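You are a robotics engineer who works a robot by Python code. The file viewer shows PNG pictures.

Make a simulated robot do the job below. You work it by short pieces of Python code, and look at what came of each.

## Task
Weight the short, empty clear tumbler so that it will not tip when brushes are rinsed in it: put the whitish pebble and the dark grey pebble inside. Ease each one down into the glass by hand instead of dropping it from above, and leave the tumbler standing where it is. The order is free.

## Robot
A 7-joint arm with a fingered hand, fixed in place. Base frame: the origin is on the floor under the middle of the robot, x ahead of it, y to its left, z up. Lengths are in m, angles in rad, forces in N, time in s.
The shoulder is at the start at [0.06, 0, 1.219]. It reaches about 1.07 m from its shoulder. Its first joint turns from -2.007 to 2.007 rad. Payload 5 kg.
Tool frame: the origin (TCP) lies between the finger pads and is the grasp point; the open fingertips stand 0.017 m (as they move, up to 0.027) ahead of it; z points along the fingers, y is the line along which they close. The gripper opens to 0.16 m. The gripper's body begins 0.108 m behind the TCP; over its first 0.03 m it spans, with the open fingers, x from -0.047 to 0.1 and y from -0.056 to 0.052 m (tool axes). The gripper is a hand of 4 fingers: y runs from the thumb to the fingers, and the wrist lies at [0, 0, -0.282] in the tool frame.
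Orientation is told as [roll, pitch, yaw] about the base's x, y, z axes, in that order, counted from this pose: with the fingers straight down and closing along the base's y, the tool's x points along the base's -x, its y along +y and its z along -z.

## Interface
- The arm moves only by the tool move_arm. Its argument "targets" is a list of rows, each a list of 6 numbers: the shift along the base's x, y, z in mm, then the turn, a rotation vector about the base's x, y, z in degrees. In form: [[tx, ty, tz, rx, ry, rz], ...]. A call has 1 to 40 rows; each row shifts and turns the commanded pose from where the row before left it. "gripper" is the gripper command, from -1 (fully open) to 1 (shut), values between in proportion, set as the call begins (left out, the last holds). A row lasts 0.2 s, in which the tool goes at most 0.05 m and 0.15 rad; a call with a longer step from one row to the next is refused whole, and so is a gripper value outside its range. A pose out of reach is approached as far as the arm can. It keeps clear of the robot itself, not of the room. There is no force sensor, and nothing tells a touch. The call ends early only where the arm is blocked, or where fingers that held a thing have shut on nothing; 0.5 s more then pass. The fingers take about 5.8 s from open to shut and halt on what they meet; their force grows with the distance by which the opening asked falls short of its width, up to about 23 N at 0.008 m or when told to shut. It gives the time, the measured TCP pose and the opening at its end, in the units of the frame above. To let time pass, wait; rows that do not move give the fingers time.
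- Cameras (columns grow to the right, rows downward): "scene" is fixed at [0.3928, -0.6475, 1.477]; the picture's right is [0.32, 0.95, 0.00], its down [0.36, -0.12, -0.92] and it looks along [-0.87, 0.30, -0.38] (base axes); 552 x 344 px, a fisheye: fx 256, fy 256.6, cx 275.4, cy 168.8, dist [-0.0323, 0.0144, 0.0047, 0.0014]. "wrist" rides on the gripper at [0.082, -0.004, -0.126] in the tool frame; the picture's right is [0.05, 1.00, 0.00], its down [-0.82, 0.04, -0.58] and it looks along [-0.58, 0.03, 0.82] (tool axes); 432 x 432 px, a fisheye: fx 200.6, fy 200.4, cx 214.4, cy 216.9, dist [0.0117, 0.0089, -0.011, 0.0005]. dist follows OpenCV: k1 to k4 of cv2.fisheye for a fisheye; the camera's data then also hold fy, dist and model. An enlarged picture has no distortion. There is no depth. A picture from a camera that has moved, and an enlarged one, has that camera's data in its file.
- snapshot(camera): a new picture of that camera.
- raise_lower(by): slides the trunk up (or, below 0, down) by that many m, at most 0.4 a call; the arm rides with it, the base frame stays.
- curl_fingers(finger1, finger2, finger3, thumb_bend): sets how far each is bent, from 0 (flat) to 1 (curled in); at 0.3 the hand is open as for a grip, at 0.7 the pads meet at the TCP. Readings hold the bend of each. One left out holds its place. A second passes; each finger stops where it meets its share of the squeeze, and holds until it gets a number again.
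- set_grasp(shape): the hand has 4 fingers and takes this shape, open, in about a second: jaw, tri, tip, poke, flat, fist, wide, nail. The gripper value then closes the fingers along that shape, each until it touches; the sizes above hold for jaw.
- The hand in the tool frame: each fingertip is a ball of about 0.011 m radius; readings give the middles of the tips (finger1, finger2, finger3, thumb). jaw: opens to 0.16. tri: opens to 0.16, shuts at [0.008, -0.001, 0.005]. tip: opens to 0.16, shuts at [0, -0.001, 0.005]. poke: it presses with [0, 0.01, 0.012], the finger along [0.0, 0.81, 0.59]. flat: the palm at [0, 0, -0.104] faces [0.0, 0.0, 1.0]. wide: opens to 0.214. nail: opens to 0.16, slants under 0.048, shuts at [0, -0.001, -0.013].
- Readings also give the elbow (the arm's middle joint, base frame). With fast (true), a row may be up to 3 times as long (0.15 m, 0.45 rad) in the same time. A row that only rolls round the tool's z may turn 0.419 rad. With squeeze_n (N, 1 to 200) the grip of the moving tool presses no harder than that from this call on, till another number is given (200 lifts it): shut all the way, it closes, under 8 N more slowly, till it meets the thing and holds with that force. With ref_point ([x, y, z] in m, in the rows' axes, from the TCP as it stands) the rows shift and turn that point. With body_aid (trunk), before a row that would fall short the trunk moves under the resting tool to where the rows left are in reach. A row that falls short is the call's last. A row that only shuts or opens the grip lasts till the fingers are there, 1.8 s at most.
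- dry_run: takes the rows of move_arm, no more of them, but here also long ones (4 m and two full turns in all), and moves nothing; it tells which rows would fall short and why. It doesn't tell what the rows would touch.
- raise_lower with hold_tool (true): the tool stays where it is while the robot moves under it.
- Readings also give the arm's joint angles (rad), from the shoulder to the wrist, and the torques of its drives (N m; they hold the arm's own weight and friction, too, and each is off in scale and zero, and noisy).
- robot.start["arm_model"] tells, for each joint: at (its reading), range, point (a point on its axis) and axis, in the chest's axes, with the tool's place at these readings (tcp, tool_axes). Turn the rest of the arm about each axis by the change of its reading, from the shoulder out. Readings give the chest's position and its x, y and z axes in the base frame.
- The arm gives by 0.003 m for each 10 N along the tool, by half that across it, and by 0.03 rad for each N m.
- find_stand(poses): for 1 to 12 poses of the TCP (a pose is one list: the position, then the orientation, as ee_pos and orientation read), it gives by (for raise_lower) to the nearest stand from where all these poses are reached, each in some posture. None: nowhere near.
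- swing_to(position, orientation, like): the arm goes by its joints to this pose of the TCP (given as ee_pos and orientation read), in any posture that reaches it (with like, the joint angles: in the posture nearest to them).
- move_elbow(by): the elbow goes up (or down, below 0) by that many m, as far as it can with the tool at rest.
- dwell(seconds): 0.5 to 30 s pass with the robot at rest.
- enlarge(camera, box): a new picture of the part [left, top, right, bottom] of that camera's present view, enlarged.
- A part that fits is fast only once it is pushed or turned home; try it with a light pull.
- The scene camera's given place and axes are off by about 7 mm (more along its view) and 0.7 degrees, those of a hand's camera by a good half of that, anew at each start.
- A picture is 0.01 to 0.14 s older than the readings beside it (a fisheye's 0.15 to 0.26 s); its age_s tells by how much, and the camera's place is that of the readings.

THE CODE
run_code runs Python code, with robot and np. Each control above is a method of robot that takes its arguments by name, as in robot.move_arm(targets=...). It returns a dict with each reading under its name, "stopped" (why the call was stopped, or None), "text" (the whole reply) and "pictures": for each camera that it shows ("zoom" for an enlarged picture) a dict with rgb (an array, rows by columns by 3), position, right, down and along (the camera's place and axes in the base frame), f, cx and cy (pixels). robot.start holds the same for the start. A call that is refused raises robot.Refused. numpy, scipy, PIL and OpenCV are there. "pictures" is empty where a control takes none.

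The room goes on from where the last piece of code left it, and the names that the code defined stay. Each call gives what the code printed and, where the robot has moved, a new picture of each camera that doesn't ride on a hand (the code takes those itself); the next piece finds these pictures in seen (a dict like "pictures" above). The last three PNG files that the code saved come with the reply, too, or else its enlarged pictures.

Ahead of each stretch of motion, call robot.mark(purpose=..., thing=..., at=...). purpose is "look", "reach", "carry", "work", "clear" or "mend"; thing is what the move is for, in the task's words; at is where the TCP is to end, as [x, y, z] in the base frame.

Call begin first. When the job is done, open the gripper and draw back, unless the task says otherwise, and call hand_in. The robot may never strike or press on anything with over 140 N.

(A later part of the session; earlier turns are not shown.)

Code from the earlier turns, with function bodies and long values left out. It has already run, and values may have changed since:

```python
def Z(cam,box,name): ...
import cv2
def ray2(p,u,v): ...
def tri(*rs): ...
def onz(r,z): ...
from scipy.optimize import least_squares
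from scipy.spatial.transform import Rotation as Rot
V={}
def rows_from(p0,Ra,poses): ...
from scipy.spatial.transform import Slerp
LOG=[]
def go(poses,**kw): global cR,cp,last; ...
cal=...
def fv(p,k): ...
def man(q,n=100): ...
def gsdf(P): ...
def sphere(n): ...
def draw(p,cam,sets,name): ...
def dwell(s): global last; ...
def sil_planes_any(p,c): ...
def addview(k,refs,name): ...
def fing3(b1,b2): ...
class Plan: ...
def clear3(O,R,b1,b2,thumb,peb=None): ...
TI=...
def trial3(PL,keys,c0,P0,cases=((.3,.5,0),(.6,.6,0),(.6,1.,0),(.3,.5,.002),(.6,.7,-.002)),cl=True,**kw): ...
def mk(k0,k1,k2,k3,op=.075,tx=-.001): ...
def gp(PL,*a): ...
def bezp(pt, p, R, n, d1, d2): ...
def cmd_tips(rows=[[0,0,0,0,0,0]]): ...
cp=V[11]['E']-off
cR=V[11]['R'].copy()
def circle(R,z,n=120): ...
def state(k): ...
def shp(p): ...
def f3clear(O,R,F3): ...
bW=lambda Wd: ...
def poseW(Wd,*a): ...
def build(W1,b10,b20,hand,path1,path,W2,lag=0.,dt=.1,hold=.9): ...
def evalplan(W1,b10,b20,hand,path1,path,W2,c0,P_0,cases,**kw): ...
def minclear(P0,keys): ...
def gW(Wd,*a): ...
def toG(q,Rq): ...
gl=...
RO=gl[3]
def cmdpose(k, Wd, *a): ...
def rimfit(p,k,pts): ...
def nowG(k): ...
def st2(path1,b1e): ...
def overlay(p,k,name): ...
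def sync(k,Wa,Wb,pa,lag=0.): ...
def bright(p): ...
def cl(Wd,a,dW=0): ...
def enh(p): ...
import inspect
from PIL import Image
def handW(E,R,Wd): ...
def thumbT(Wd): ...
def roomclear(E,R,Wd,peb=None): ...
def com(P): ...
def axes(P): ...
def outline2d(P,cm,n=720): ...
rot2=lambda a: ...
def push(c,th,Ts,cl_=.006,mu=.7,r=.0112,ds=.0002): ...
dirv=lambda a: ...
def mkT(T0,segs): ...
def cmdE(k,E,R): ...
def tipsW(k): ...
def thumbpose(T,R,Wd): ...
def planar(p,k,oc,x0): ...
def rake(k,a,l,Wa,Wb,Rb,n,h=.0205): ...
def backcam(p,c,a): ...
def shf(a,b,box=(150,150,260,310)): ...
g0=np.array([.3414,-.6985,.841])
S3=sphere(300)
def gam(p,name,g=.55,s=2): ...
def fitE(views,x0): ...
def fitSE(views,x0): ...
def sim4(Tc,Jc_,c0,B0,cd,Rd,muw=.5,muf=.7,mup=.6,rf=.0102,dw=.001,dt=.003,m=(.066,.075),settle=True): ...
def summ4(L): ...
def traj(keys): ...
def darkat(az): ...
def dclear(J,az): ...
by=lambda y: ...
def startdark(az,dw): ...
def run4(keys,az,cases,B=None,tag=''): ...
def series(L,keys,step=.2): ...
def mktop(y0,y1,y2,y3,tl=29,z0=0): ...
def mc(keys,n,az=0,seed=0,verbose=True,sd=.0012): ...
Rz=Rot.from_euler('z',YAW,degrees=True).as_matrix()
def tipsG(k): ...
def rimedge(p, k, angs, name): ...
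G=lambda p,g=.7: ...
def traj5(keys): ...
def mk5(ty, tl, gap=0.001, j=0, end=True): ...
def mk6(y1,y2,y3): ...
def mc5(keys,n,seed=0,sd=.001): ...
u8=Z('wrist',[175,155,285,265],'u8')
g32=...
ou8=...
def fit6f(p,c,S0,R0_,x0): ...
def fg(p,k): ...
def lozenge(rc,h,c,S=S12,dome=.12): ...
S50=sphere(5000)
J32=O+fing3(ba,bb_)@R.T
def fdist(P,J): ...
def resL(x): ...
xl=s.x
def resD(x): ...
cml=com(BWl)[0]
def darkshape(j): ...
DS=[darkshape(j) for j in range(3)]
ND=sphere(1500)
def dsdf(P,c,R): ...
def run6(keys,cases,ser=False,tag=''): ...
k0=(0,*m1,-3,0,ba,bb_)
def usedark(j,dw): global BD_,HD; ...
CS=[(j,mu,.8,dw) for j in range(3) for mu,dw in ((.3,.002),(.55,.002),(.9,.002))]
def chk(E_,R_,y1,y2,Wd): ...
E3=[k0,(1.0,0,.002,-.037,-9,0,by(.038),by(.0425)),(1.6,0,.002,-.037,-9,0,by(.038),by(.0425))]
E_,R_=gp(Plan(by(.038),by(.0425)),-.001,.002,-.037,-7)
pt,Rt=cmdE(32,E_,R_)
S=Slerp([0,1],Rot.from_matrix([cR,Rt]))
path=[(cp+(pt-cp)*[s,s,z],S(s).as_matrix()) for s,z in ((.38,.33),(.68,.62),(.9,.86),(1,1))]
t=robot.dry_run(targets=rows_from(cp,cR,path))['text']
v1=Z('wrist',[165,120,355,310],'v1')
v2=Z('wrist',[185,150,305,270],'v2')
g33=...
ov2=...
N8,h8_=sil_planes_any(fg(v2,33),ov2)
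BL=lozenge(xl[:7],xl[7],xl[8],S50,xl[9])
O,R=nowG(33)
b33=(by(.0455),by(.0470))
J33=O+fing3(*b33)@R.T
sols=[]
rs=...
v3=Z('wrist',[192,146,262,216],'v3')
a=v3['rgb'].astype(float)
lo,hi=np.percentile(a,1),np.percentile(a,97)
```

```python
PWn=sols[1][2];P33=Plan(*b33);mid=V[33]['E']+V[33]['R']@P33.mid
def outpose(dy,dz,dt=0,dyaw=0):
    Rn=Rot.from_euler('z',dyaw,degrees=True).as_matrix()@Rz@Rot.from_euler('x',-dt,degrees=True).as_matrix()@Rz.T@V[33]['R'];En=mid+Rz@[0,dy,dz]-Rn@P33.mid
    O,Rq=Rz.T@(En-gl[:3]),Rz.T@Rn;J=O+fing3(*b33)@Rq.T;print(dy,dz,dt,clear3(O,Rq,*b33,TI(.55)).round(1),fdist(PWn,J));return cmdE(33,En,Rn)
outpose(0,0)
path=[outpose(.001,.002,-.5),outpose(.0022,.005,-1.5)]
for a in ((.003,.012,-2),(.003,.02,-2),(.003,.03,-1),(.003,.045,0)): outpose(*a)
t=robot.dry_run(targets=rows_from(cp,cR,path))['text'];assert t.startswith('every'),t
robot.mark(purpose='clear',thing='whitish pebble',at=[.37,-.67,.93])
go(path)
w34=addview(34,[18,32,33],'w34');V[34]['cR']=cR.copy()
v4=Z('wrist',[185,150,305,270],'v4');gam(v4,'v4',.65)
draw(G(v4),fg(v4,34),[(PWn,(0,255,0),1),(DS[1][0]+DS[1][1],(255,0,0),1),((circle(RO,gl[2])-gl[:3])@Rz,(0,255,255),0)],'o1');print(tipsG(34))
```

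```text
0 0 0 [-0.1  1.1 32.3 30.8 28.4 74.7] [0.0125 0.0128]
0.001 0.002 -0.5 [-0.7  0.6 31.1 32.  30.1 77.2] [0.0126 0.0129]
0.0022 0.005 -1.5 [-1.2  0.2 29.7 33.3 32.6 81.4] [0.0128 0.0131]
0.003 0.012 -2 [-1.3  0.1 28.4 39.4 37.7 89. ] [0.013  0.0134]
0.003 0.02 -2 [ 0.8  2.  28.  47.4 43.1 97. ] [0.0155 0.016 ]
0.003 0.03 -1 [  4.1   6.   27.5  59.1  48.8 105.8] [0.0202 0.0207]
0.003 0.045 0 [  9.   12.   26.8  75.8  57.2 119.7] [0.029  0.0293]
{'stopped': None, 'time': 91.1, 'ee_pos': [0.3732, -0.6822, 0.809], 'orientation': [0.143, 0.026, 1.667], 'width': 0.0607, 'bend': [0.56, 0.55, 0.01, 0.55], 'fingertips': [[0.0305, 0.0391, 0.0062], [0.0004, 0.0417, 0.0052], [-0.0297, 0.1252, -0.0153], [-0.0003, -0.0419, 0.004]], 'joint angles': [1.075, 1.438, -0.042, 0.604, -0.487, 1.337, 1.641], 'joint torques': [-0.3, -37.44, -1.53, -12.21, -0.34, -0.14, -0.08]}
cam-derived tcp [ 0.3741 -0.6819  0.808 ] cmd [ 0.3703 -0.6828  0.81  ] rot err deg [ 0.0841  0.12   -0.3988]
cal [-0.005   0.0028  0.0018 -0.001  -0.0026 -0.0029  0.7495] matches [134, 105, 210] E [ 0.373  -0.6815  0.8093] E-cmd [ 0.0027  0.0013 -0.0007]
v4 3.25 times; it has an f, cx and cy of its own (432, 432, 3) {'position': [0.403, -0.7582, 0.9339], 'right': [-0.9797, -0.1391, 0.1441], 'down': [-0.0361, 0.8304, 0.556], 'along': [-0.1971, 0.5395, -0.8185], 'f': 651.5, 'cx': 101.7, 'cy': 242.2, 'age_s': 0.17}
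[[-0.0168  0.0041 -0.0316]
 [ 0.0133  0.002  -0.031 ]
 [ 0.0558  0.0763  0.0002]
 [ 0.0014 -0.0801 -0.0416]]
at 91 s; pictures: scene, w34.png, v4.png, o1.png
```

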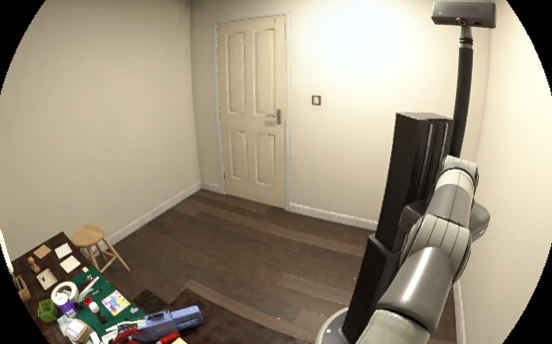

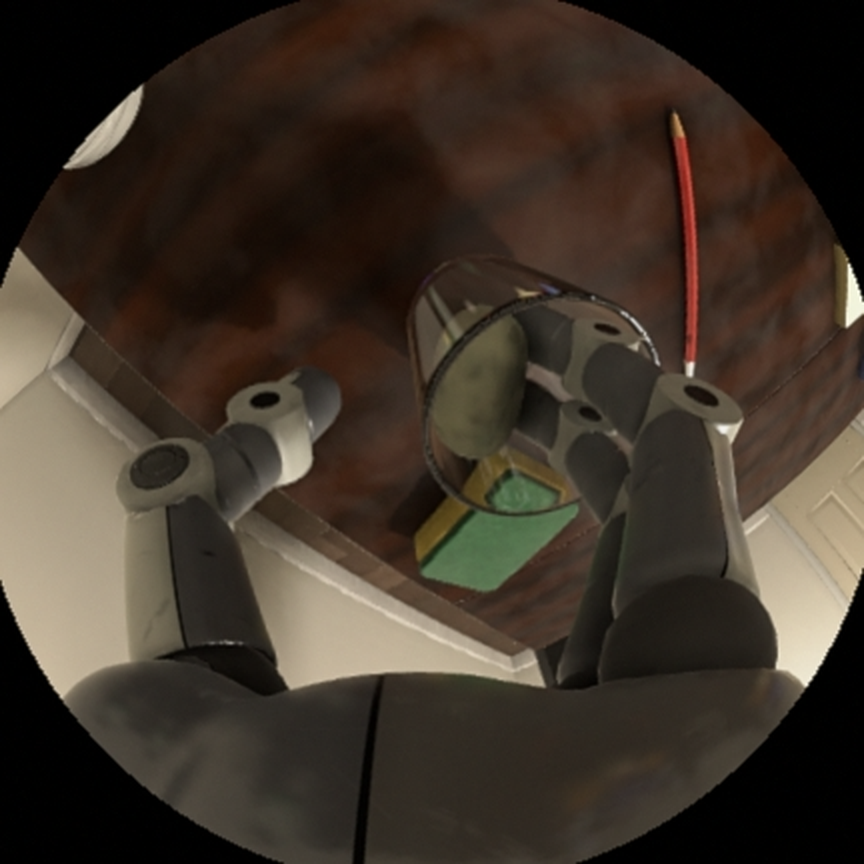

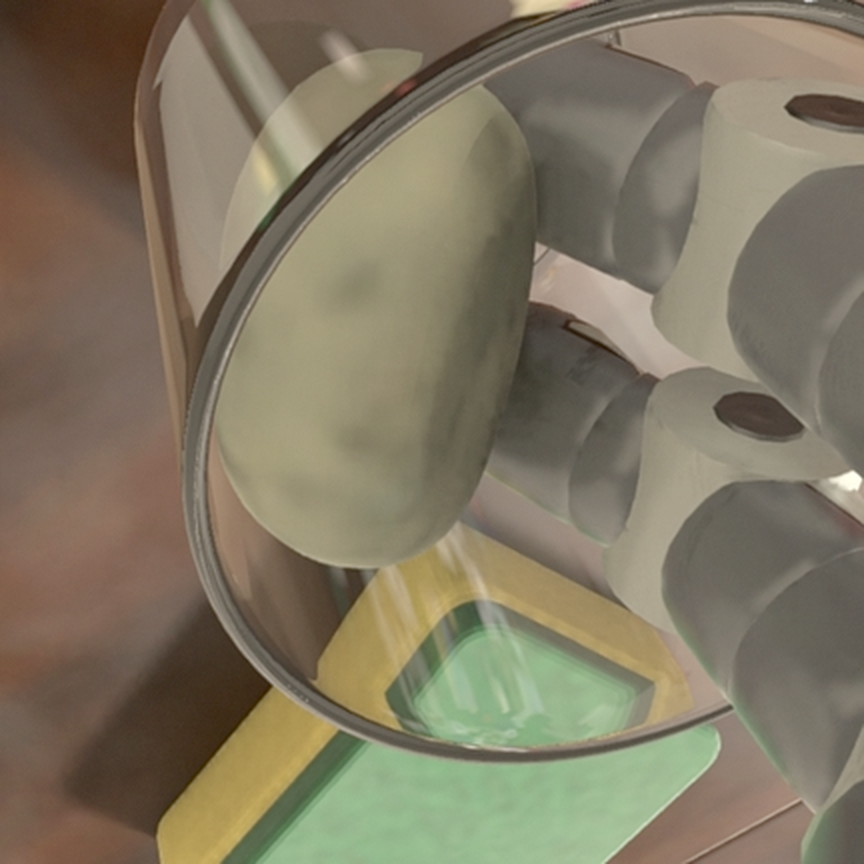

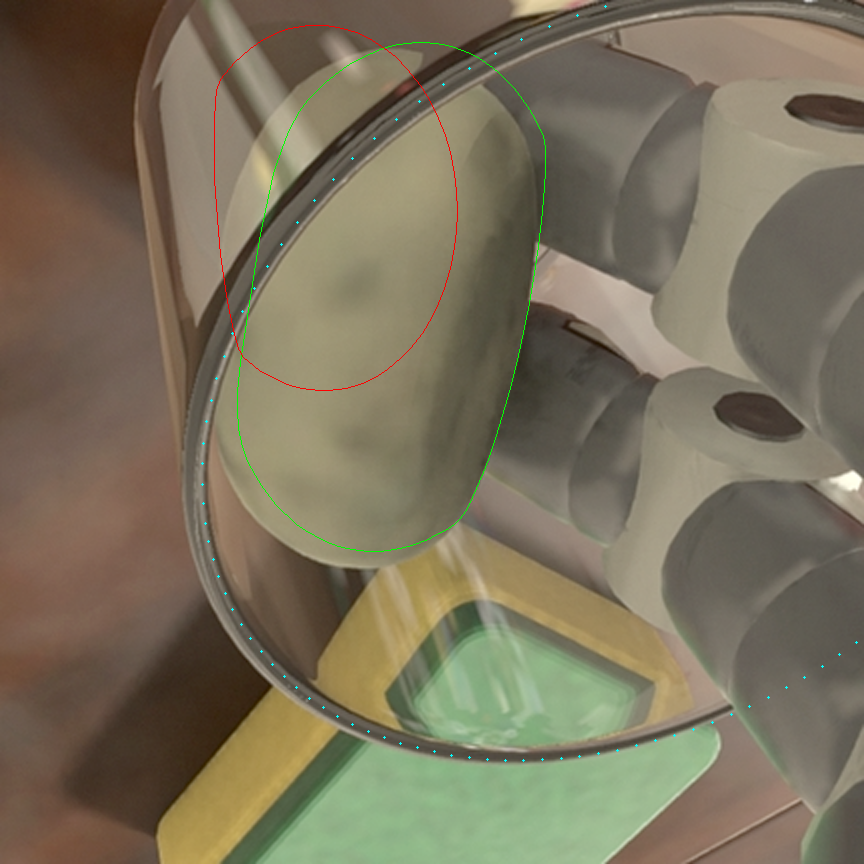

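```python
v5=Z('wrist',[165,120,355,310],'v5');gam(v5,'v5',.7)
g34=rimfit(v4,34,[(182,470),(190,380),(222,290),(290,195),(380,110),(480,45),(590,3),(192,560),(240,650),(320,712),(420,753),(530,764),(640,748),(730,715)])
gl[:2]=g34
ov4=man([(385,48),(425,53),(470,74),(505,105),(528,145),(537,200),(535,260),(527,320),(513,385),(495,450),(472,505),(438,545),(390,566),(345,567),(300,552),(258,518),(226,470),(213,410),(212,330),(222,240),(245,160),(285,98),(335,61)])
def fitpose(p,k,oc,J,r0=50,c0=(0,-.016,-.024)):
    N8,h8_=sil_planes_any(fg(p,k),oc)
    def rs(x):
        Rw=Rot.from_rotvec(x[3:]).as_matrix()@Rot.from_euler('x',-r0,degrees=True).as_matrix();P=BL@Rw.T+x[:3];rs.P=P;rs.R=Rw;rs.w=np.array([gsdf(P[sg*P[:,0]>0])[0].min() for sg in(-1,1)])
        return np.r_[(P@N8.T).max(0)-h8_,np.minimum(rs.w,0),x[3:]*.0005]
    s=least_squares(rs,np.r_[c0,0,0,0],x_scale=[.01]*3+[1]*3);rs(s.x)
    print(r0,np.std(s.fun).round(5),s.x[:3],'roll',round(np.degrees(np.arctan2(rs.R[1,2],rs.R[2,2]))),rs.R[:,0],'wall',rs.w,'fingers',fdist(rs.P,J),'z',rs.P[:,2].min().round(4),rs.P[:,2].max().round(4));return s.x[:3],rs.R,rs.P
O,R=nowG(34);b34=(by(.0405),by(.043));J34=O+fing3(*b34)@R.T;print(J34[:,0],clear3(O,R,*b34,TI(.55)))
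s34=[fitpose(v4,34,ov4,J34,r) for r in (20,50,110,140)]
draw(G(v4),fg(v4,34),[(s34[1][2],(0,255,0),1),(DS[1][0]+DS[1][1],(255,0,0),1)]+[(J34[f,l]+.011*S3,(255,255,0),1) for f in(0,1) for l in (0,1)],'o1')
print(last['text'])
```

```text
v5 1.73 times; it has an f, cx and cy of its own (432, 432, 3) {'position': [0.403, -0.7582, 0.9339], 'right': [-0.9797, -0.1391, 0.1441], 'down': [-0.0361, 0.8304, 0.556], 'along': [-0.1971, 0.5395, -0.8185], 'f': 346.4, 'cx': 102.7, 'cy': 221.2, 'age_s': 0.17}
rim centre [ 0.3382 -0.6979] shift in glass frame [-0.0001 -0.0019] res [-0.2  0.3  0.6  0.4  0.3  0.3  0.1 -0.1 -0.2 -0.7 -0.2  0.4  0.9  0.9]
[[-0.016   0.0073 -0.0316]
 [ 0.014   0.0053 -0.0321]] [ 1.3636  1.4924 29.0563 33.5375 33.2426 80.8784]
20 0.00023 [-0.0065 -0.0183 -0.0155] roll 55 [ 0.9923 -0.0383 -0.1174] wall [-0.0013  0.0014] fingers [0.0134 0.014 ] z -0.0337 0.0024
50 0.00022 [-0.0064 -0.0182 -0.0157] roll 54 [ 0.9935 -0.0429 -0.1055] wall [-0.0013  0.0013] fingers [0.0132 0.0139] z -0.0338 0.0022
110 0.00043 [-0.0042 -0.0185 -0.0209] roll 97 [ 0.9782 -0.1969  0.066 ] wall [-0.0005  0.0004] fingers [0.0128 0.0166] z -0.0391 -0.0016
140 0.00043 [-0.0042 -0.0185 -0.0209] roll 97 [ 0.9782 -0.1969  0.0661] wall [-0.0005  0.0004] fingers [0.0128 0.0166] z -0.0391 -0.0016
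time: 91.1
ee_pos: [0.3732, -0.6822, 0.809]
orientation: [0.143, 0.026, 1.667]
width: 0.0607
shape: tri
bend: [0.56, 0.55, 0.01, 0.55]
fingertips: [[0.0305, 0.0391, 0.0062], [0.0004, 0.0417, 0.0052], [-0.0297, 0.1252, -0.0153], [-0.0003, -0.0419, 0.004]]
joint angles: [1.075, 1.438, -0.042, 0.604, -0.487, 1.337, 1.641]
joint torques: [-0.3, -37.44, -1.53, -12.21, -0.34, -0.14, -0.08]
elbow: [0.2445, -0.3445, 1.2311]
joints allow a turn about the tool's z of: [1.396, -4.712]
trunk travel left (down, up): [-0.828, 0.162]
chest position: [0.0002, -0.0013, 1.2189]
chest axes: [[1.0, 0.0001, -0.0002], [-0.0001, 1.0, 0.0003], [0.0002, -0.0003, 1.0]]
at 91 s; pictures: v5.png, o1.png
```

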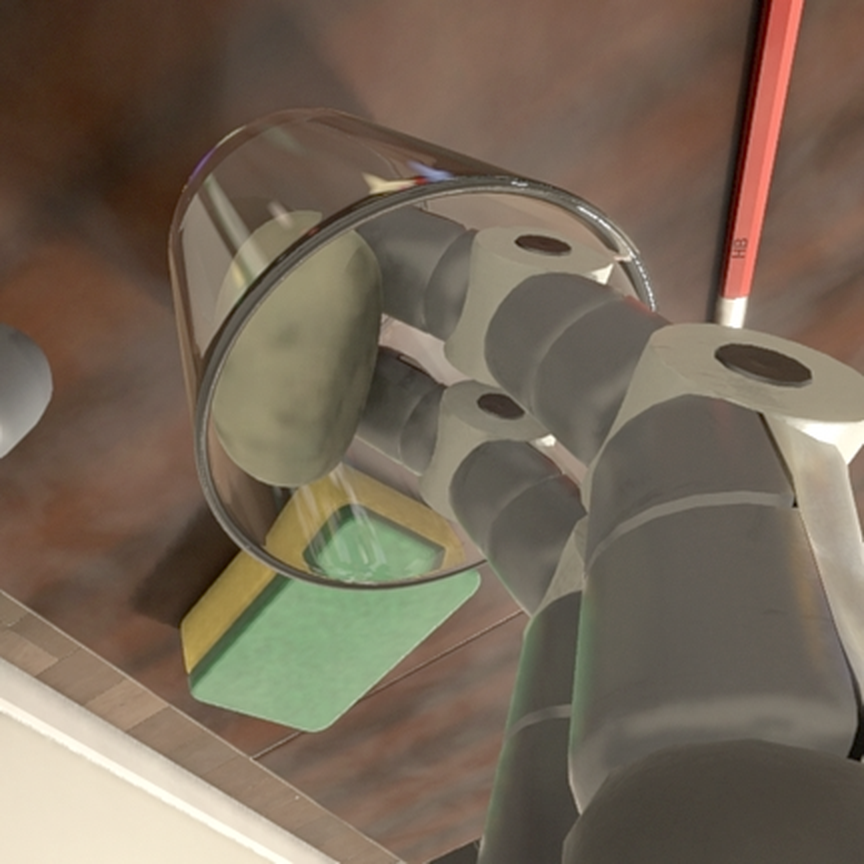

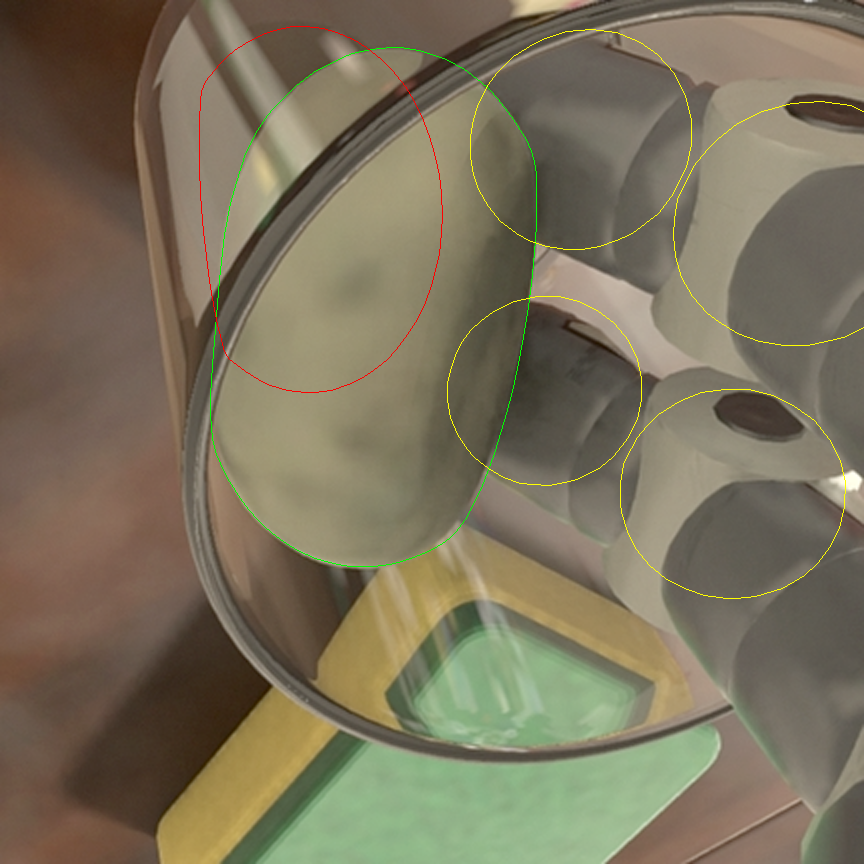

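```python
def camG(p,k,g):
    keep=gl[:2].copy();gl[:2]=g;q=fg(p,k);gl[:2]=keep;return q
CG=[camG(u8,32,g32),camG(v2,33,g33),camG(v4,34,g34)];OC=[ou8,ov2,ov4];JJ=[J32,J33,J34]
im=Image.new('RGB',(1728,700))
for i,(p,x0_) in enumerate(((u8,110),(v2,100),(v4,80))):
    a=cv2.GaussianBlur(cv2.cvtColor(p['rgb'],cv2.COLOR_RGB2GRAY).astype(np.float32),(0,0),1.);b=cv2.GaussianBlur(a,(0,0),14);e=np.clip(128+900*(a/b-1),0,255).astype(np.uint8)
    im.paste(Image.fromarray(cv2.resize(e,None,fx=2,fy=2)).crop((100,0,676,700)),(576*i,0))
im.save('cmp.png')
NHs=[sil_planes_any(c,o) for c,o in zip(CG,OC)]
spots=[[(510,392),(430,312),(348,287)]]
def rj(x):
    out=[];rj.info=[]
    for i in range(3):
        Rw=Rot.from_rotvec(x[6*i+3:6*i+6]).as_matrix()@Rot.from_euler('x',-(82,58,42)[i],degrees=True).as_matrix();c=x[6*i:6*i+3];P=BL@Rw.T+c
        w=np.array([gsdf(P[sg*P[:,0]>0])[0].min() for sg in(-1,1)]);fd=fdist(P,JJ[i])
        out+=[(P@NHs[i][0].T).max(0)-NHs[i][1],2*(w-.0008)]
        for j,sp in enumerate(spots):
            o,d=ray2(CG[i],*sp[i]);out.append(3*np.cross(c+Rw@x[18+3*j:21+3*j]-o,d))
        if i==0: out.append(2*(fd-.0105))
        rj.info.append((c.copy(),Rw,P,w,fd))
    for j in range(len(spots)): out.append([3*(ND@x[18+3*j:21+3*j]-HW).max()])
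    return np.concatenate(out)
HW=(BL@ND.T).max(0)
s=least_squares(rj,np.r_[-.002,-.019,-.005,0,0,0,-.004,-.017,-.022,0,0,0,-.004,-.017,-.02,0,0,0,-.008,-.016,.004],x_scale=np.r_[([.01]*3+[1]*3)*3,[.01]*3]);rj(s.x);print(np.std(s.fun))
for c,Rw,P,w,fd in rj.info: print(c,'roll',round(np.degrees(np.arctan2(Rw[1,2],Rw[2,2]))),Rw[:,0],'wall',w,'fingers',fd,'z',P[:,2].min().round(4),P[:,2].max().round(4))
```

```text
0.00042225651375451113
[-0.0012 -0.0195 -0.0054] roll 87 [ 0.9961 -0.0758 -0.0455] wall [0.0004 0.0007] fingers [0.0098 0.0103] z -0.0239 0.0133
[-0.0034 -0.0169 -0.0231] roll 58 [ 0.9825 -0.1799  0.0484] wall [0.0004 0.0016] fingers [0.0119 0.0125] z -0.041 -0.0045
[-0.0033 -0.017  -0.0214] roll 46 [ 0.9861 -0.1411  0.0878] wall [-0.0001  0.0011] fingers [0.0093 0.0103] z -0.0391 -0.0031
at 91 s; pictures: cmp.png
```

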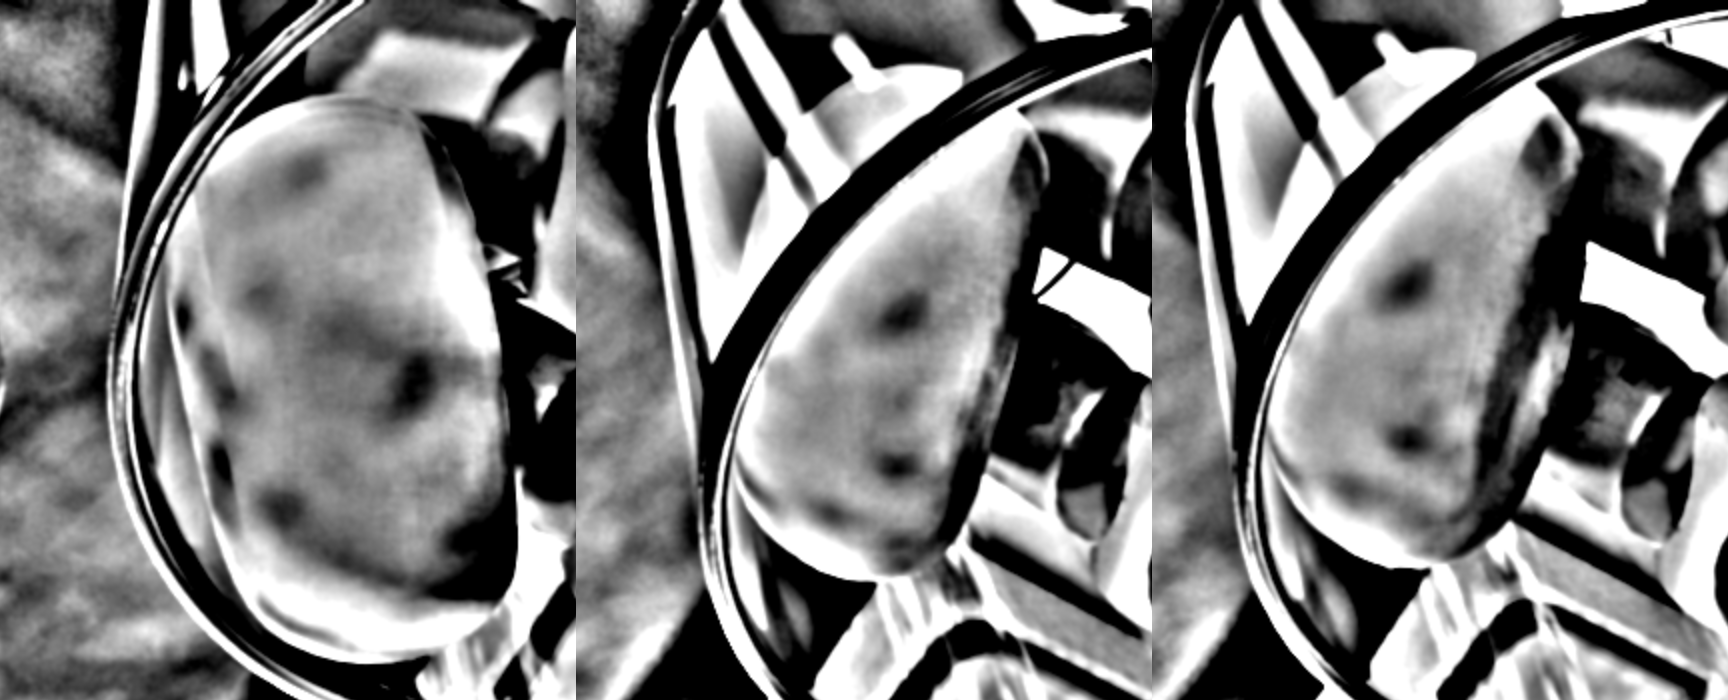

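```python
src=inspect.getsource(sim4).replace('def sim4','def sim7').replace('sim4.gap0','sim7.gap0').replace('settle=True','mur=0.').replace("Mm=Mm+dt*np.diag(([0]*3+[2e-5]*3)*2)","Mm=Mm+dt*np.diag(sum([[0]*3+[2e-5+mur*m[b]*9.81*(1+.5*b)/max(np.linalg.norm(v[6*b+3:6*b+6]),.03)]*3 for b in (0,1)],[]))").replace("for it in range(200):","for it in range(0):").replace("c[0]=c[0]+[0,0,.0001]","c[0]=c[0]+[0,.0001,0]")
exec(src)
c34,R34=rj.info[2][:2];B34=(lozenge(xl[:7],xl[7],xl[8],sphere(1000),xl[9])-cml)@R34.T;cc34=c34+R34@cml
Pq=Plan(*b34);m34=J34[:,0].mean(0);ang34=np.degrees(np.arctan2(*(J34[1,0]-J34[0,0])[1::-1]));print(m34,ang34,cc34)
def traj7(keys):
    keys=np.array(keys,float);Tc=np.arange(0,keys[-1,0]+.01,.05);Q=np.stack([np.interp(Tc,keys[:,0],keys[:,i]) for i in range(1,6)],1);Js=[];Ps=[];R0_=nowG(34)[1]
    for dx,dy,dz,dt_,dW in Q:
        b=(b34[0]-dW/.4,b34[1]-dW/.4);Rq=Rot.from_euler('x',-dt_,degrees=True).as_matrix()@R0_;O=m34+[dx,dy,dz]-Rq@Plan(*b).mid;Js.append(O+fing3(*b)@Rq.T);Ps.append((O,Rq,b))
    return Tc,np.array(Js),Ps
def run7(keys,cases,tag):
    Tc,Js,Ps=traj7(keys);print(tag,'wall',np.min([clear3(O_,R_,*b,TI(max(.3,b[1]+.012))) for O_,R_,b in Ps],0).round(1),'dark',round(1000*(min(fdist(DS[1][0]+DS[1][1],J).min() for J in Js)-.011),1));D=[]
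    for j,muw,mup,mur in cases:
        cd,Rd=usedark(j,.002);L=sim7(Tc,Js,cc34,B34,cd-[0,.001,0],Rd,muw=muw,muf=.9,mup=mup,dw=.0008,rf=.0098,mur=mur);lc=np.nonzero(L[:,7])[0][-1]
        D.append(f"{1000*(L[lc,3]-L[-1,3]):.0f}/{L[10:,4].max():.2f}/y{L[-1,2]*1000:.0f}z{L[-1,3]*1000:.0f}")
    print('   ',D)
CS7=[(j,mw,mp,mr) for mr in (0,.001) for j in (0,1) for mw,mp in ((.35,.5),(.7,.7))]
z=(0,0,0,0,0,0)
X={'up':[z,(1,0,.002,.012,0,0),(2,0,.003,.05,0,0),(3,0,.003,.06,0,0)],
'back':[z,(.8,0,.005,0,2,.022),(1.2,0,.007,0,3,.033),(1.5,0,.007,0,3,.033),(2.5,0,.007,.05,3,.033),(3.5,0,.007,.06,3,.033)],
'downback':[z,(.6,0,.001,-.006,0,.016),(1.4,0,.007,-.006,3,.038),(1.7,0,.007,-.006,3,.038),(2.7,0,.007,.05,3,.038),(3.7,0,.007,.06,3,.038)],
'deep':[z,(.6,0,.001,-.006,0,.016),(1.2,0,.003,-.011,2,.033),(1.8,0,.007,-.011,4,.05),(2.1,0,.007,-.011,4,.05),(3.2,0,.007,.05,4,.05),(4.2,0,.007,.06,4,.05)]}
for k_,v_ in X.items(): run7(v_,CS7,k_)
```

```text
[-0.001   0.0063 -0.0319] -3.844098836930309 [-0.0034 -0.017  -0.0215]
up wall [ 0.5  0.9 24.  33.5 33.2 80.9] dark 7.8
    ['43/0.50/y11z-57', '44/0.54/y10z-57', '42/0.50/y10z-56', '43/0.54/y13z-56', '48/0.70/y11z-62', '51/0.67/y11z-62', '45/0.55/y13z-59', '17/0.58/y-14z-29']
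back wall [-2.3 -0.9 29.2 33.5 26.  75.6] dark 7.8
    ['23/0.33/y-16z-54', '11/0.13/y-16z-42', '14/0.22/y-17z-43', '13/0.20/y-16z-43', '24/0.22/y-16z-53', '1/0.03/y-16z-24', '19/0.20/y-16z-48', '19/0.19/y-17z-42']
downback wall [-2.  -0.5 29.2 25.8 20.7 69.4] dark 4.5
    ['23/0.16/y-16z-53', '19/0.48/y13z-48', '22/0.17/y-16z-52', '15/0.40/y13z-43', '31/0.36/y-16z-55', '0/0.02/y-16z-24', '24/0.18/y-15z-48', '0/0.02/y-17z-24']
deep wall [-1.   0.9 29.2 23.6 14.2 63. ] dark 3.5
    ['22/0.15/y-16z-52', '19/0.50/y13z-48', '16/0.17/y-15z-45', '15/0.40/y13z-43', '31/0.36/y-16z-55', '0/0.02/y-16z-24', '25/0.23/y-15z-48', '0/0.02/y-17z-24']
at 91 s; pictures: none, as the robot has not moved
```

```python
def tippose(k,m,dt_,dyaw,y1,y2,Wd,Pb=None,offs=None):
    b=(by(y1),by(y2));Rq=Rot.from_euler('z',dyaw,degrees=True).as_matrix()@Rot.from_euler('x',-dt_,degrees=True).as_matrix()@nowG(k)[1];O=np.array(m)-Rq@Plan(*b).mid;J=O+fing3(*b)@Rq.T
    print(np.round(np.array(m)*1000,1),round(Wd,3),clear3(O,Rq,*b,TI(max(.3,bW(Wd)))).round(1),None if Pb is None else fdist(Pb,J).round(4))
    p,Rc=cmdE(k,gl[:3]+Rz@O,Rz@Rq);return (p if offs is None else gl[:3]+Rz@O-offs),Rc
P34=rj.info[2][2];path=[]
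for i,(dy,dz) in enumerate(((.003,-.0015),(.0036,-.0025),(.0041,-.003),(.0046,-.003),(.005,-.003),(.0052,-.003))):
    d=min(.017,.0138*(.2*(i+1)+.15));s=(i+1)/6
    path.append(tippose(34,m34+[.0006*s,dy,dz],1.5*s,1.5*s,.0405+d,.043+d,.06+2*d,P34))
t=robot.dry_run(targets=rows_from(cp,cR,path))['text'];assert t.startswith('every'),t
go(path+[path[-1]],gripper=1-2*.094/.16)
w35=addview(35,[20,33,34],'w35');V[35]['cR']=cR.copy()
v6=Z('wrist',[195,145,315,265],'v6');gam(v6,'v6',.65)
draw(G(v6),fg(v6,35),[(P34,(0,255,0),1),(DS[1][0]+DS[1][1],(255,0,0),1),((circle(RO,gl[2])-gl[:3])@Rz,(0,255,255),0)],'o1');print(tipsG(35))
```

```text
[ -0.9   9.3 -33.4] 0.07 [-0.4  0.  36.  31.4 30.6 78.4] [0.0125 0.0135]
[ -0.8   9.9 -34.4] 0.075 [-0.5 -0.1 40.8 30.3 28.5 76.8] [0.0134 0.0145]
[ -0.7  10.4 -34.9] 0.081 [-0.4  0.  45.7 29.8 26.7 75.6] [0.0139 0.0152]
[ -0.6  10.9 -34.9] 0.086 [-0.2  0.2 50.6 29.9 25.3 75. ] [0.0143 0.0157]
[ -0.5  11.3 -34.9] 0.092 [ 0.1  0.4 55.6 30.  23.8 74.4] [0.0146 0.0161]
[ -0.4  11.5 -34.9] 0.094 [ 0.2  0.4 57.6 30.4 23.2 74. ] [0.0147 0.0164]
{'stopped': None, 'time': 93.0, 'ee_pos': [0.382, -0.6785, 0.8055], 'orientation': [0.122, 0.025, 1.692], 'width': 0.0946, 'bend': [0.47, 0.46, 0.01, 0.46], 'fingertips': [[0.0306, 0.0574, 0.0063], [-0.0002, 0.0574, 0.0062], [-0.0297, 0.1252, -0.0153], [0.0, -0.0602, 0.0038]], 'joint angles': [1.075, 1.438, -0.026, 0.607, -0.475, 1.316, 1.62], 'joint torques': [-0.59, -37.52, -0.06, -11.71, 0.07, -0.22, -0.07]}
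cam-derived tcp [ 0.3828 -0.6796  0.8057] cmd [ 0.3814 -0.6804  0.8062] rot err deg [-0.1211  0.2332 -0.2002]
cal [-0.005   0.0028  0.0018 -0.001  -0.0026 -0.003   0.7495] matches [61, 182, 181] E [ 0.3826 -0.6795  0.8054] E-cmd [ 0.0012  0.0009 -0.0008]
v6 3.18 times; it has an f, cx and cy of its own (432, 432, 3) {'position': [0.411, -0.7555, 0.932], 'right': [-0.9783, -0.1686, 0.1209], 'down': [-0.0737, 0.827, 0.5574], 'along': [-0.194, 0.5364, -0.8214], 'f': 638.6, 'cx': 65.5, 'cy': 261.5, 'age_s': 0.17}
[[-0.0163  0.0135 -0.0342]
 [ 0.0143  0.0098 -0.0349]
 [ 0.052   0.0704 -0.0061]
 [-0.0003 -0.1063 -0.0467]]
at 93 s; pictures: scene, w35.png, v6.png, o1.png
```

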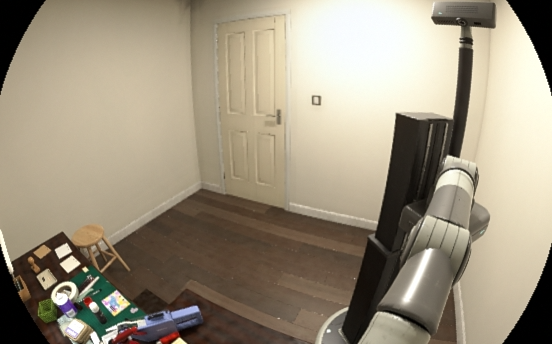

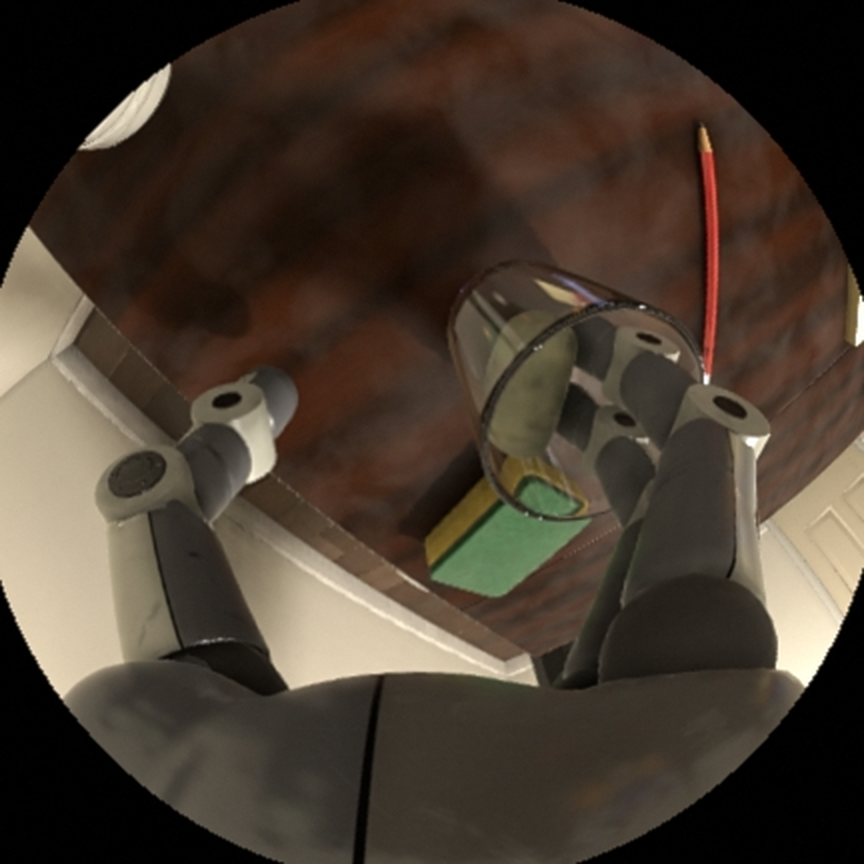

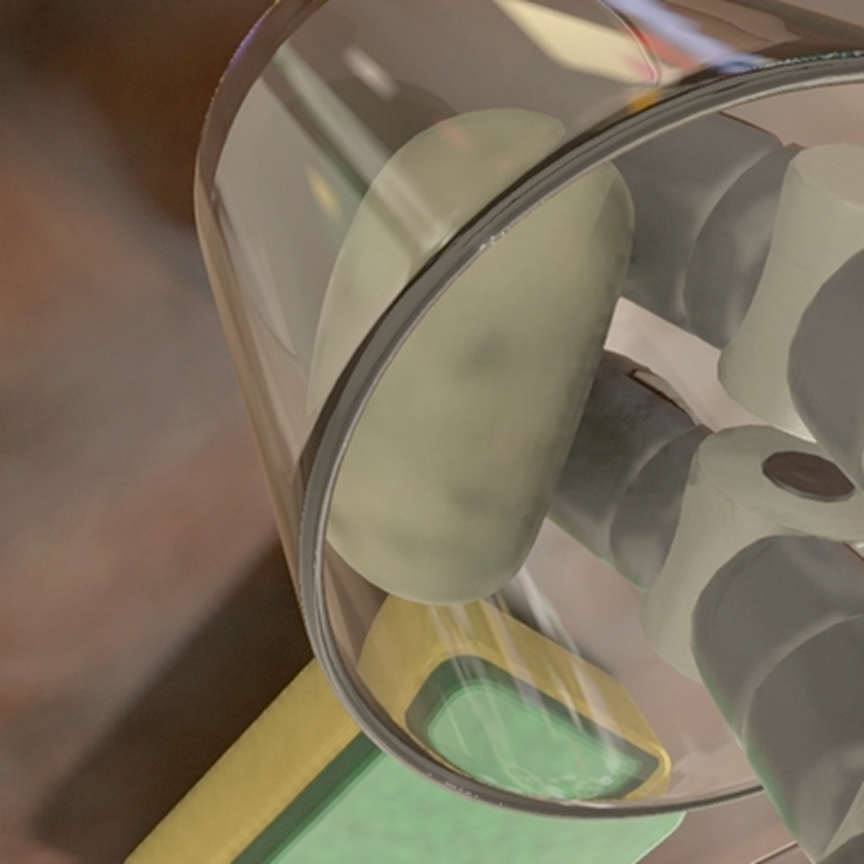

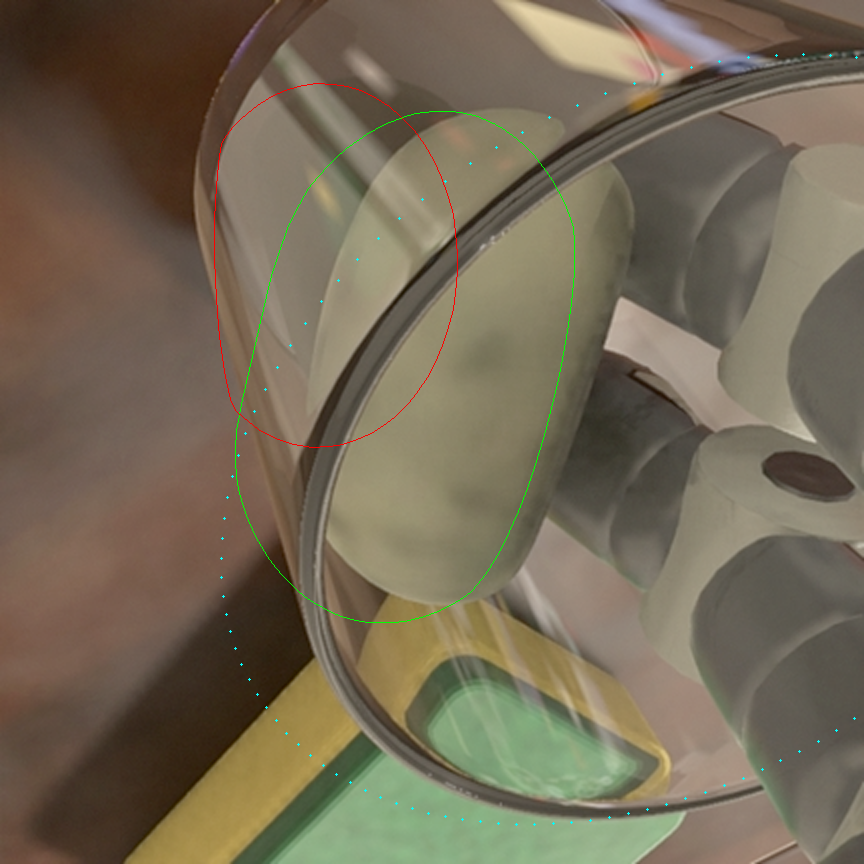

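```python
v7=Z('wrist',[205,110,375,280],'v7');gam(v7,'v7',.65)
draw(G(v7),fv(v7,35),[(circle(RO,gl[2]),(0,255,255),0),(circle(gl[4],cal[6]),(255,255,0),0)],'o1')
```

```text
v7 1.76 times; it has an f, cx and cy of its own (432, 432, 3) {'position': [0.411, -0.7555, 0.932], 'right': [-0.9783, -0.1686, 0.1209], 'down': [-0.0737, 0.827, 0.5574], 'along': [-0.194, 0.5364, -0.8214], 'f': 353.6, 'cx': 18.1, 'cy': 279.6, 'age_s': 0.17}
at 93 s; pictures: v7.png, o1.png
```

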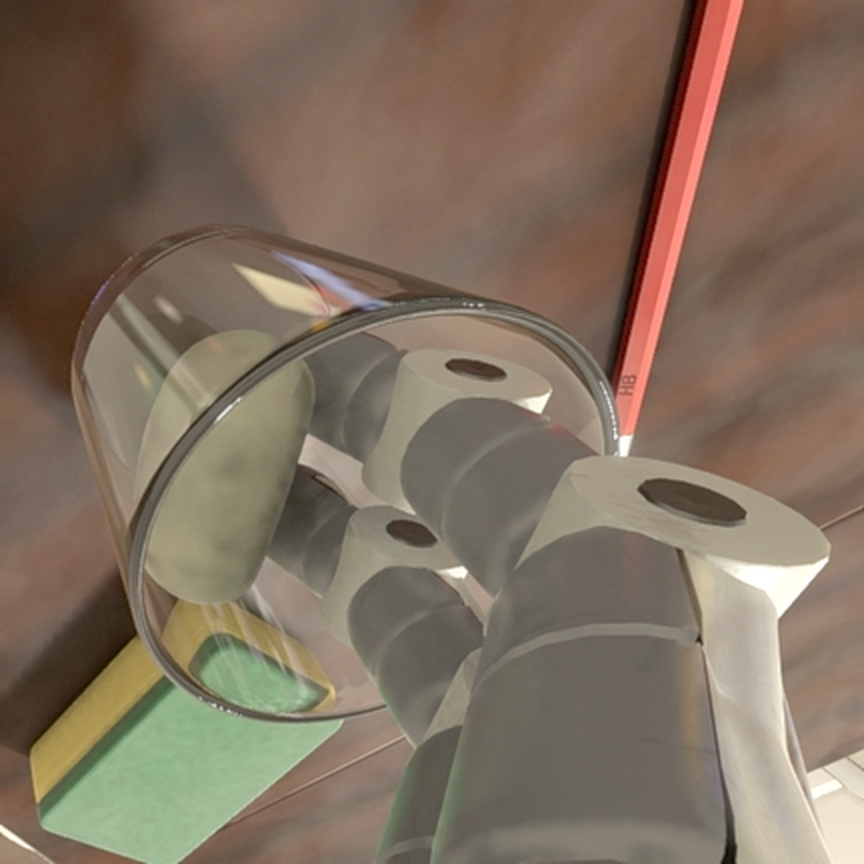

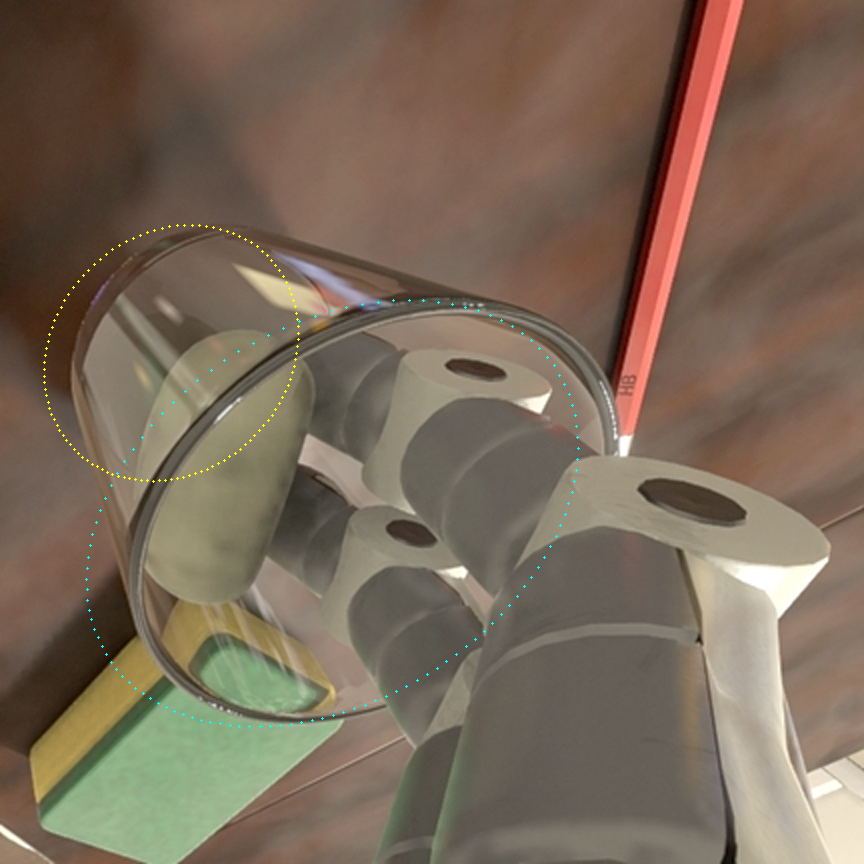

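```python
g35=rimfit(v7,35,[(128,585),(137,510),(175,440),(235,378),(300,335),(370,306),(450,298),(520,308),(575,340),(608,385),(621,440),(143,650),(190,697),(260,720),(330,721),(380,710)])
sb=least_squares(lambda x:[np.linalg.norm(onz(ray2(fv(v7,35),*q),cal[6]+.001)[:2]-x)-gl[4] for q in [(72,375),(80,325),(105,283),(145,248),(190,229),(230,225),(265,232)]],gl[:2]);print('base',sb.x,'from start',np.linalg.norm(g35-g0[:2]))
gl[:2]=g35
ov6=man([(505,108),(550,116),(590,142),(620,172),(634,215),(626,275),(607,340),(585,410),(562,475),(540,535),(515,577),(480,599),(435,605),(390,593),(350,565),(320,525),(306,470),(307,410),(322,310),(348,228),(385,166),(440,123)])
O,R=nowG(35);b35=(by(.058),by(.0585));J35=O+fing3(*b35)@R.T;print(J35[:,0],clear3(O,R,*b35,TI(.46)))
CG.append(camG(v6,35,g35));NHs.append(sil_planes_any(CG[3],ov6));JJ.append(J35);spot=s.x[18:21]
def fit1(C_,NH_,sp,J,r0=50):
    def r1_(x):
        Rw=Rot.from_rotvec(x[3:6]).as_matrix()@Rot.from_euler('x',-r0,degrees=True).as_matrix();P=BL@Rw.T+x[:3];w=np.array([gsdf(P[sg*P[:,0]>0])[0].min() for sg in(-1,1)]);o,d=ray2(C_,*sp);r1_.i=(x[:3].copy(),Rw,P,w)
        return np.r_[(P@NH_[0].T).max(0)-NH_[1],(w-.0008),3*np.cross(x[:3]+Rw@spot-o,d)]
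    q=least_squares(r1_,[-.003,-.017,-.023,0,0,0],x_scale=[.01]*3+[1]*3);r1_(q.x);c,Rw,P,w=r1_.i
    print(np.std(q.fun).round(5),c,'roll',round(np.degrees(np.arctan2(Rw[1,2],Rw[2,2]))),Rw[:,0],'wall',w,'fingers',fdist(P,J),'z',P[:,2].min().round(4),P[:,2].max().round(4));return c,Rw,P
c35,R35,P35=fit1(CG[3],NHs[3],(486,352),J35)
draw(G(v6),fg(v6,35),[(P35,(0,255,0),1),(DS[1][0]+DS[1][1],(255,0,0),1)]+[(J35[f,l]+.011*S3,(255,255,0),1) for f in(0,1) for l in (0,1)],'o1')
v8=Z('wrist',[212,146,282,216],'v8');a=v8['rgb'].astype(float);lo,hi=np.percentile(a,1),np.percentile(a,97);Image.fromarray(np.clip((cv2.GaussianBlur(a,(0,0),1)-lo)/(hi-lo)*255,0,255).astype(np.uint8)).resize((864,864),Image.LANCZOS).save('v8.png')
```

```text
rim centre [ 0.332  -0.6993] shift in glass frame [0.0002 0.0064] res [-0.4  0.4  0.6  0.6  0.5  0.4 -0.2 -0.2 -0.2  0.1  0.8 -0.1 -0.2 -0.1  0.7  1.1]
base [ 0.3311 -0.6993] from start 0.009399322403444285
[[-0.0158  0.0077 -0.0342]
 [ 0.014   0.0046 -0.0349]] [ 3.8762  5.0345 62.8975 29.8189 20.6514 74.5921]
Traceback (most recent call last):
  File "code139", line 6, in <module>
    CG.append(camG(v6,35,g35));NHs.append(sil_planes_any(CG[3],ov6));JJ.append(J35);spot=s.x[18:21]
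                                                                                         ^^^
AttributeError: 'float' object has no attribute 'x'
at 93 s; pictures: none, as the robot has not moved
```

```python
rays=[]
for i in range(3):
    o,d=ray2(CG[i],*spots[0][i]);c,Rw=rj.info[i][:2];rays.append((Rw.T@(o-c),Rw.T@d))
spot=tri(*rays)[0];print(spot)
def fit1(C_,NH_,sp,J,r0=50):
    def r1_(x):
        Rw=Rot.from_rotvec(x[3:6]).as_matrix()@Rot.from_euler('x',-r0,degrees=True).as_matrix();P=BL@Rw.T+x[:3];w=np.array([gsdf(P[sg*P[:,0]>0])[0].min() for sg in(-1,1)]);o,d=ray2(C_,*sp);r1_.i=(x[:3].copy(),Rw,P,w)
        return np.r_[(P@NH_[0].T).max(0)-NH_[1],(w-.0008),3*np.cross(x[:3]+Rw@spot-o,d)]
    q=least_squares(r1_,[-.003,-.017,-.023,0,0,0],x_scale=[.01]*3+[1]*3);r1_(q.x);c,Rw,P,w=r1_.i
    print(np.std(q.fun).round(5),c,'roll',round(np.degrees(np.arctan2(Rw[1,2],Rw[2,2]))),Rw[:,0],'wall',w,'fingers',fdist(P,J),'z',P[:,2].min().round(4),P[:,2].max().round(4));return c,Rw,P
c35,R35,P35=fit1(CG[3],NHs[3],(486,352),J35)
draw(G(v6),fg(v6,35),[(P35,(0,255,0),1),(DS[1][0]+DS[1][1],(255,0,0),1)]+[(J35[f,l]+.011*S3,(255,255,0),1) for f in(0,1) for l in (0,1)],'o1')
v8=Z('wrist',[212,146,282,216],'v8');a=v8['rgb'].astype(float);lo,hi=np.percentile(a,1),np.percentile(a,97);Image.fromarray(np.clip((cv2.GaussianBlur(a,(0,0),1)-lo)/(hi-lo)*255,0,255).astype(np.uint8)).resize((864,864),Image.LANCZOS).save('v8.png')
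for a,b in zip(LOG[:-1],LOG[1:]): print(round(b['time']-a['time'],1),a['width'],b['width'],end=' | ')
```

```text
[-0.0104 -0.0148  0.0044]
0.00033 [-0.0032 -0.0168 -0.0229] roll 53 [ 0.9925 -0.1221 -0.0006] wall [-0.0001  0.0017] fingers [0.0103 0.0099] z -0.0407 -0.0046
v8 5.68 times; it has an f, cx and cy of its own (432, 432, 3) {'position': [0.411, -0.7555, 0.932], 'right': [-0.9783, -0.1686, 0.1209], 'down': [-0.0737, 0.827, 0.5574], 'along': [-0.194, 0.5364, -0.8214], 'f': 1139.5, 'cx': 15.1, 'cy': 436.9, 'age_s': 0.17}
3.9 0.16 0.058 | 1.1 0.058 0.0618 | 1.5 0.0618 0.0612 | 1.1 0.0612 0.0594 | 0.9 0.0594 0.0529 | 1.3 0.0529 0.0522 | 0.8 0.0522 0.053 | 1.1 0.053 0.0428 | 1.2 0.0428 0.0423 | 3.1 0.0423 0.0389 | 1.2 0.0389 0.0514 | 2.9 0.0514 0.0519 | 1.1 0.0519 0.0519 | 0.7 0.0519 0.0519 | 1.3 0.0519 0.0469 | 1.0 0.0469 0.0458 | 0.8 0.0458 0.0434 | 1.5 0.0434 0.043 | 1.3 0.043 0.0519 | 1.7 0.0519 0.0535 | 1.3 0.0535 0.0416 | 0.7 0.0416 0.0395 | 1.5 0.0395 0.0376 | 1.0 0.0376 0.0375 | 2.8 0.0375 0.0388 | 1.7 0.0388 0.037 | 2.1 0.037 0.0368 | 2.6 0.0368 0.0536 | 1.2 0.0536 0.0536 | 2.1 0.0536 0.0311 | 2.1 0.0311 0.0305 | 0.4 0.0305 0.0305 | 3.0 0.0305 0.0305 | 1.1 0.0305 0.0309 | 1.2 0.0309 0.0375 | 2.5 0.0375 0.0377 | 1.9 0.0377 0.0618 | 3.1 0.0618 0.13 | 2.5 0.13 0.1307 | 3.1 0.1307 0.1307 | 2.7 0.1307 0.1307 | 2.0 0.1307 0.092 | 2.3 0.092 0.0505 | 1.1 0.0505 0.0505 | 2.3 0.0505 0.0269 | 1.1 0.0269 0.0264 | 3.9 0.0264 0.0256 | 1.3 0.0256 0.026 | 0.8 0.026 0.0322 | 2.7 0.0322 0.0334 | 1.3 0.0334 0.0659 | 1.3 0.0659 0.0607 | 1.9 0.0607 0.0946 |
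at 93 s; pictures: o1.png, v8.png
```

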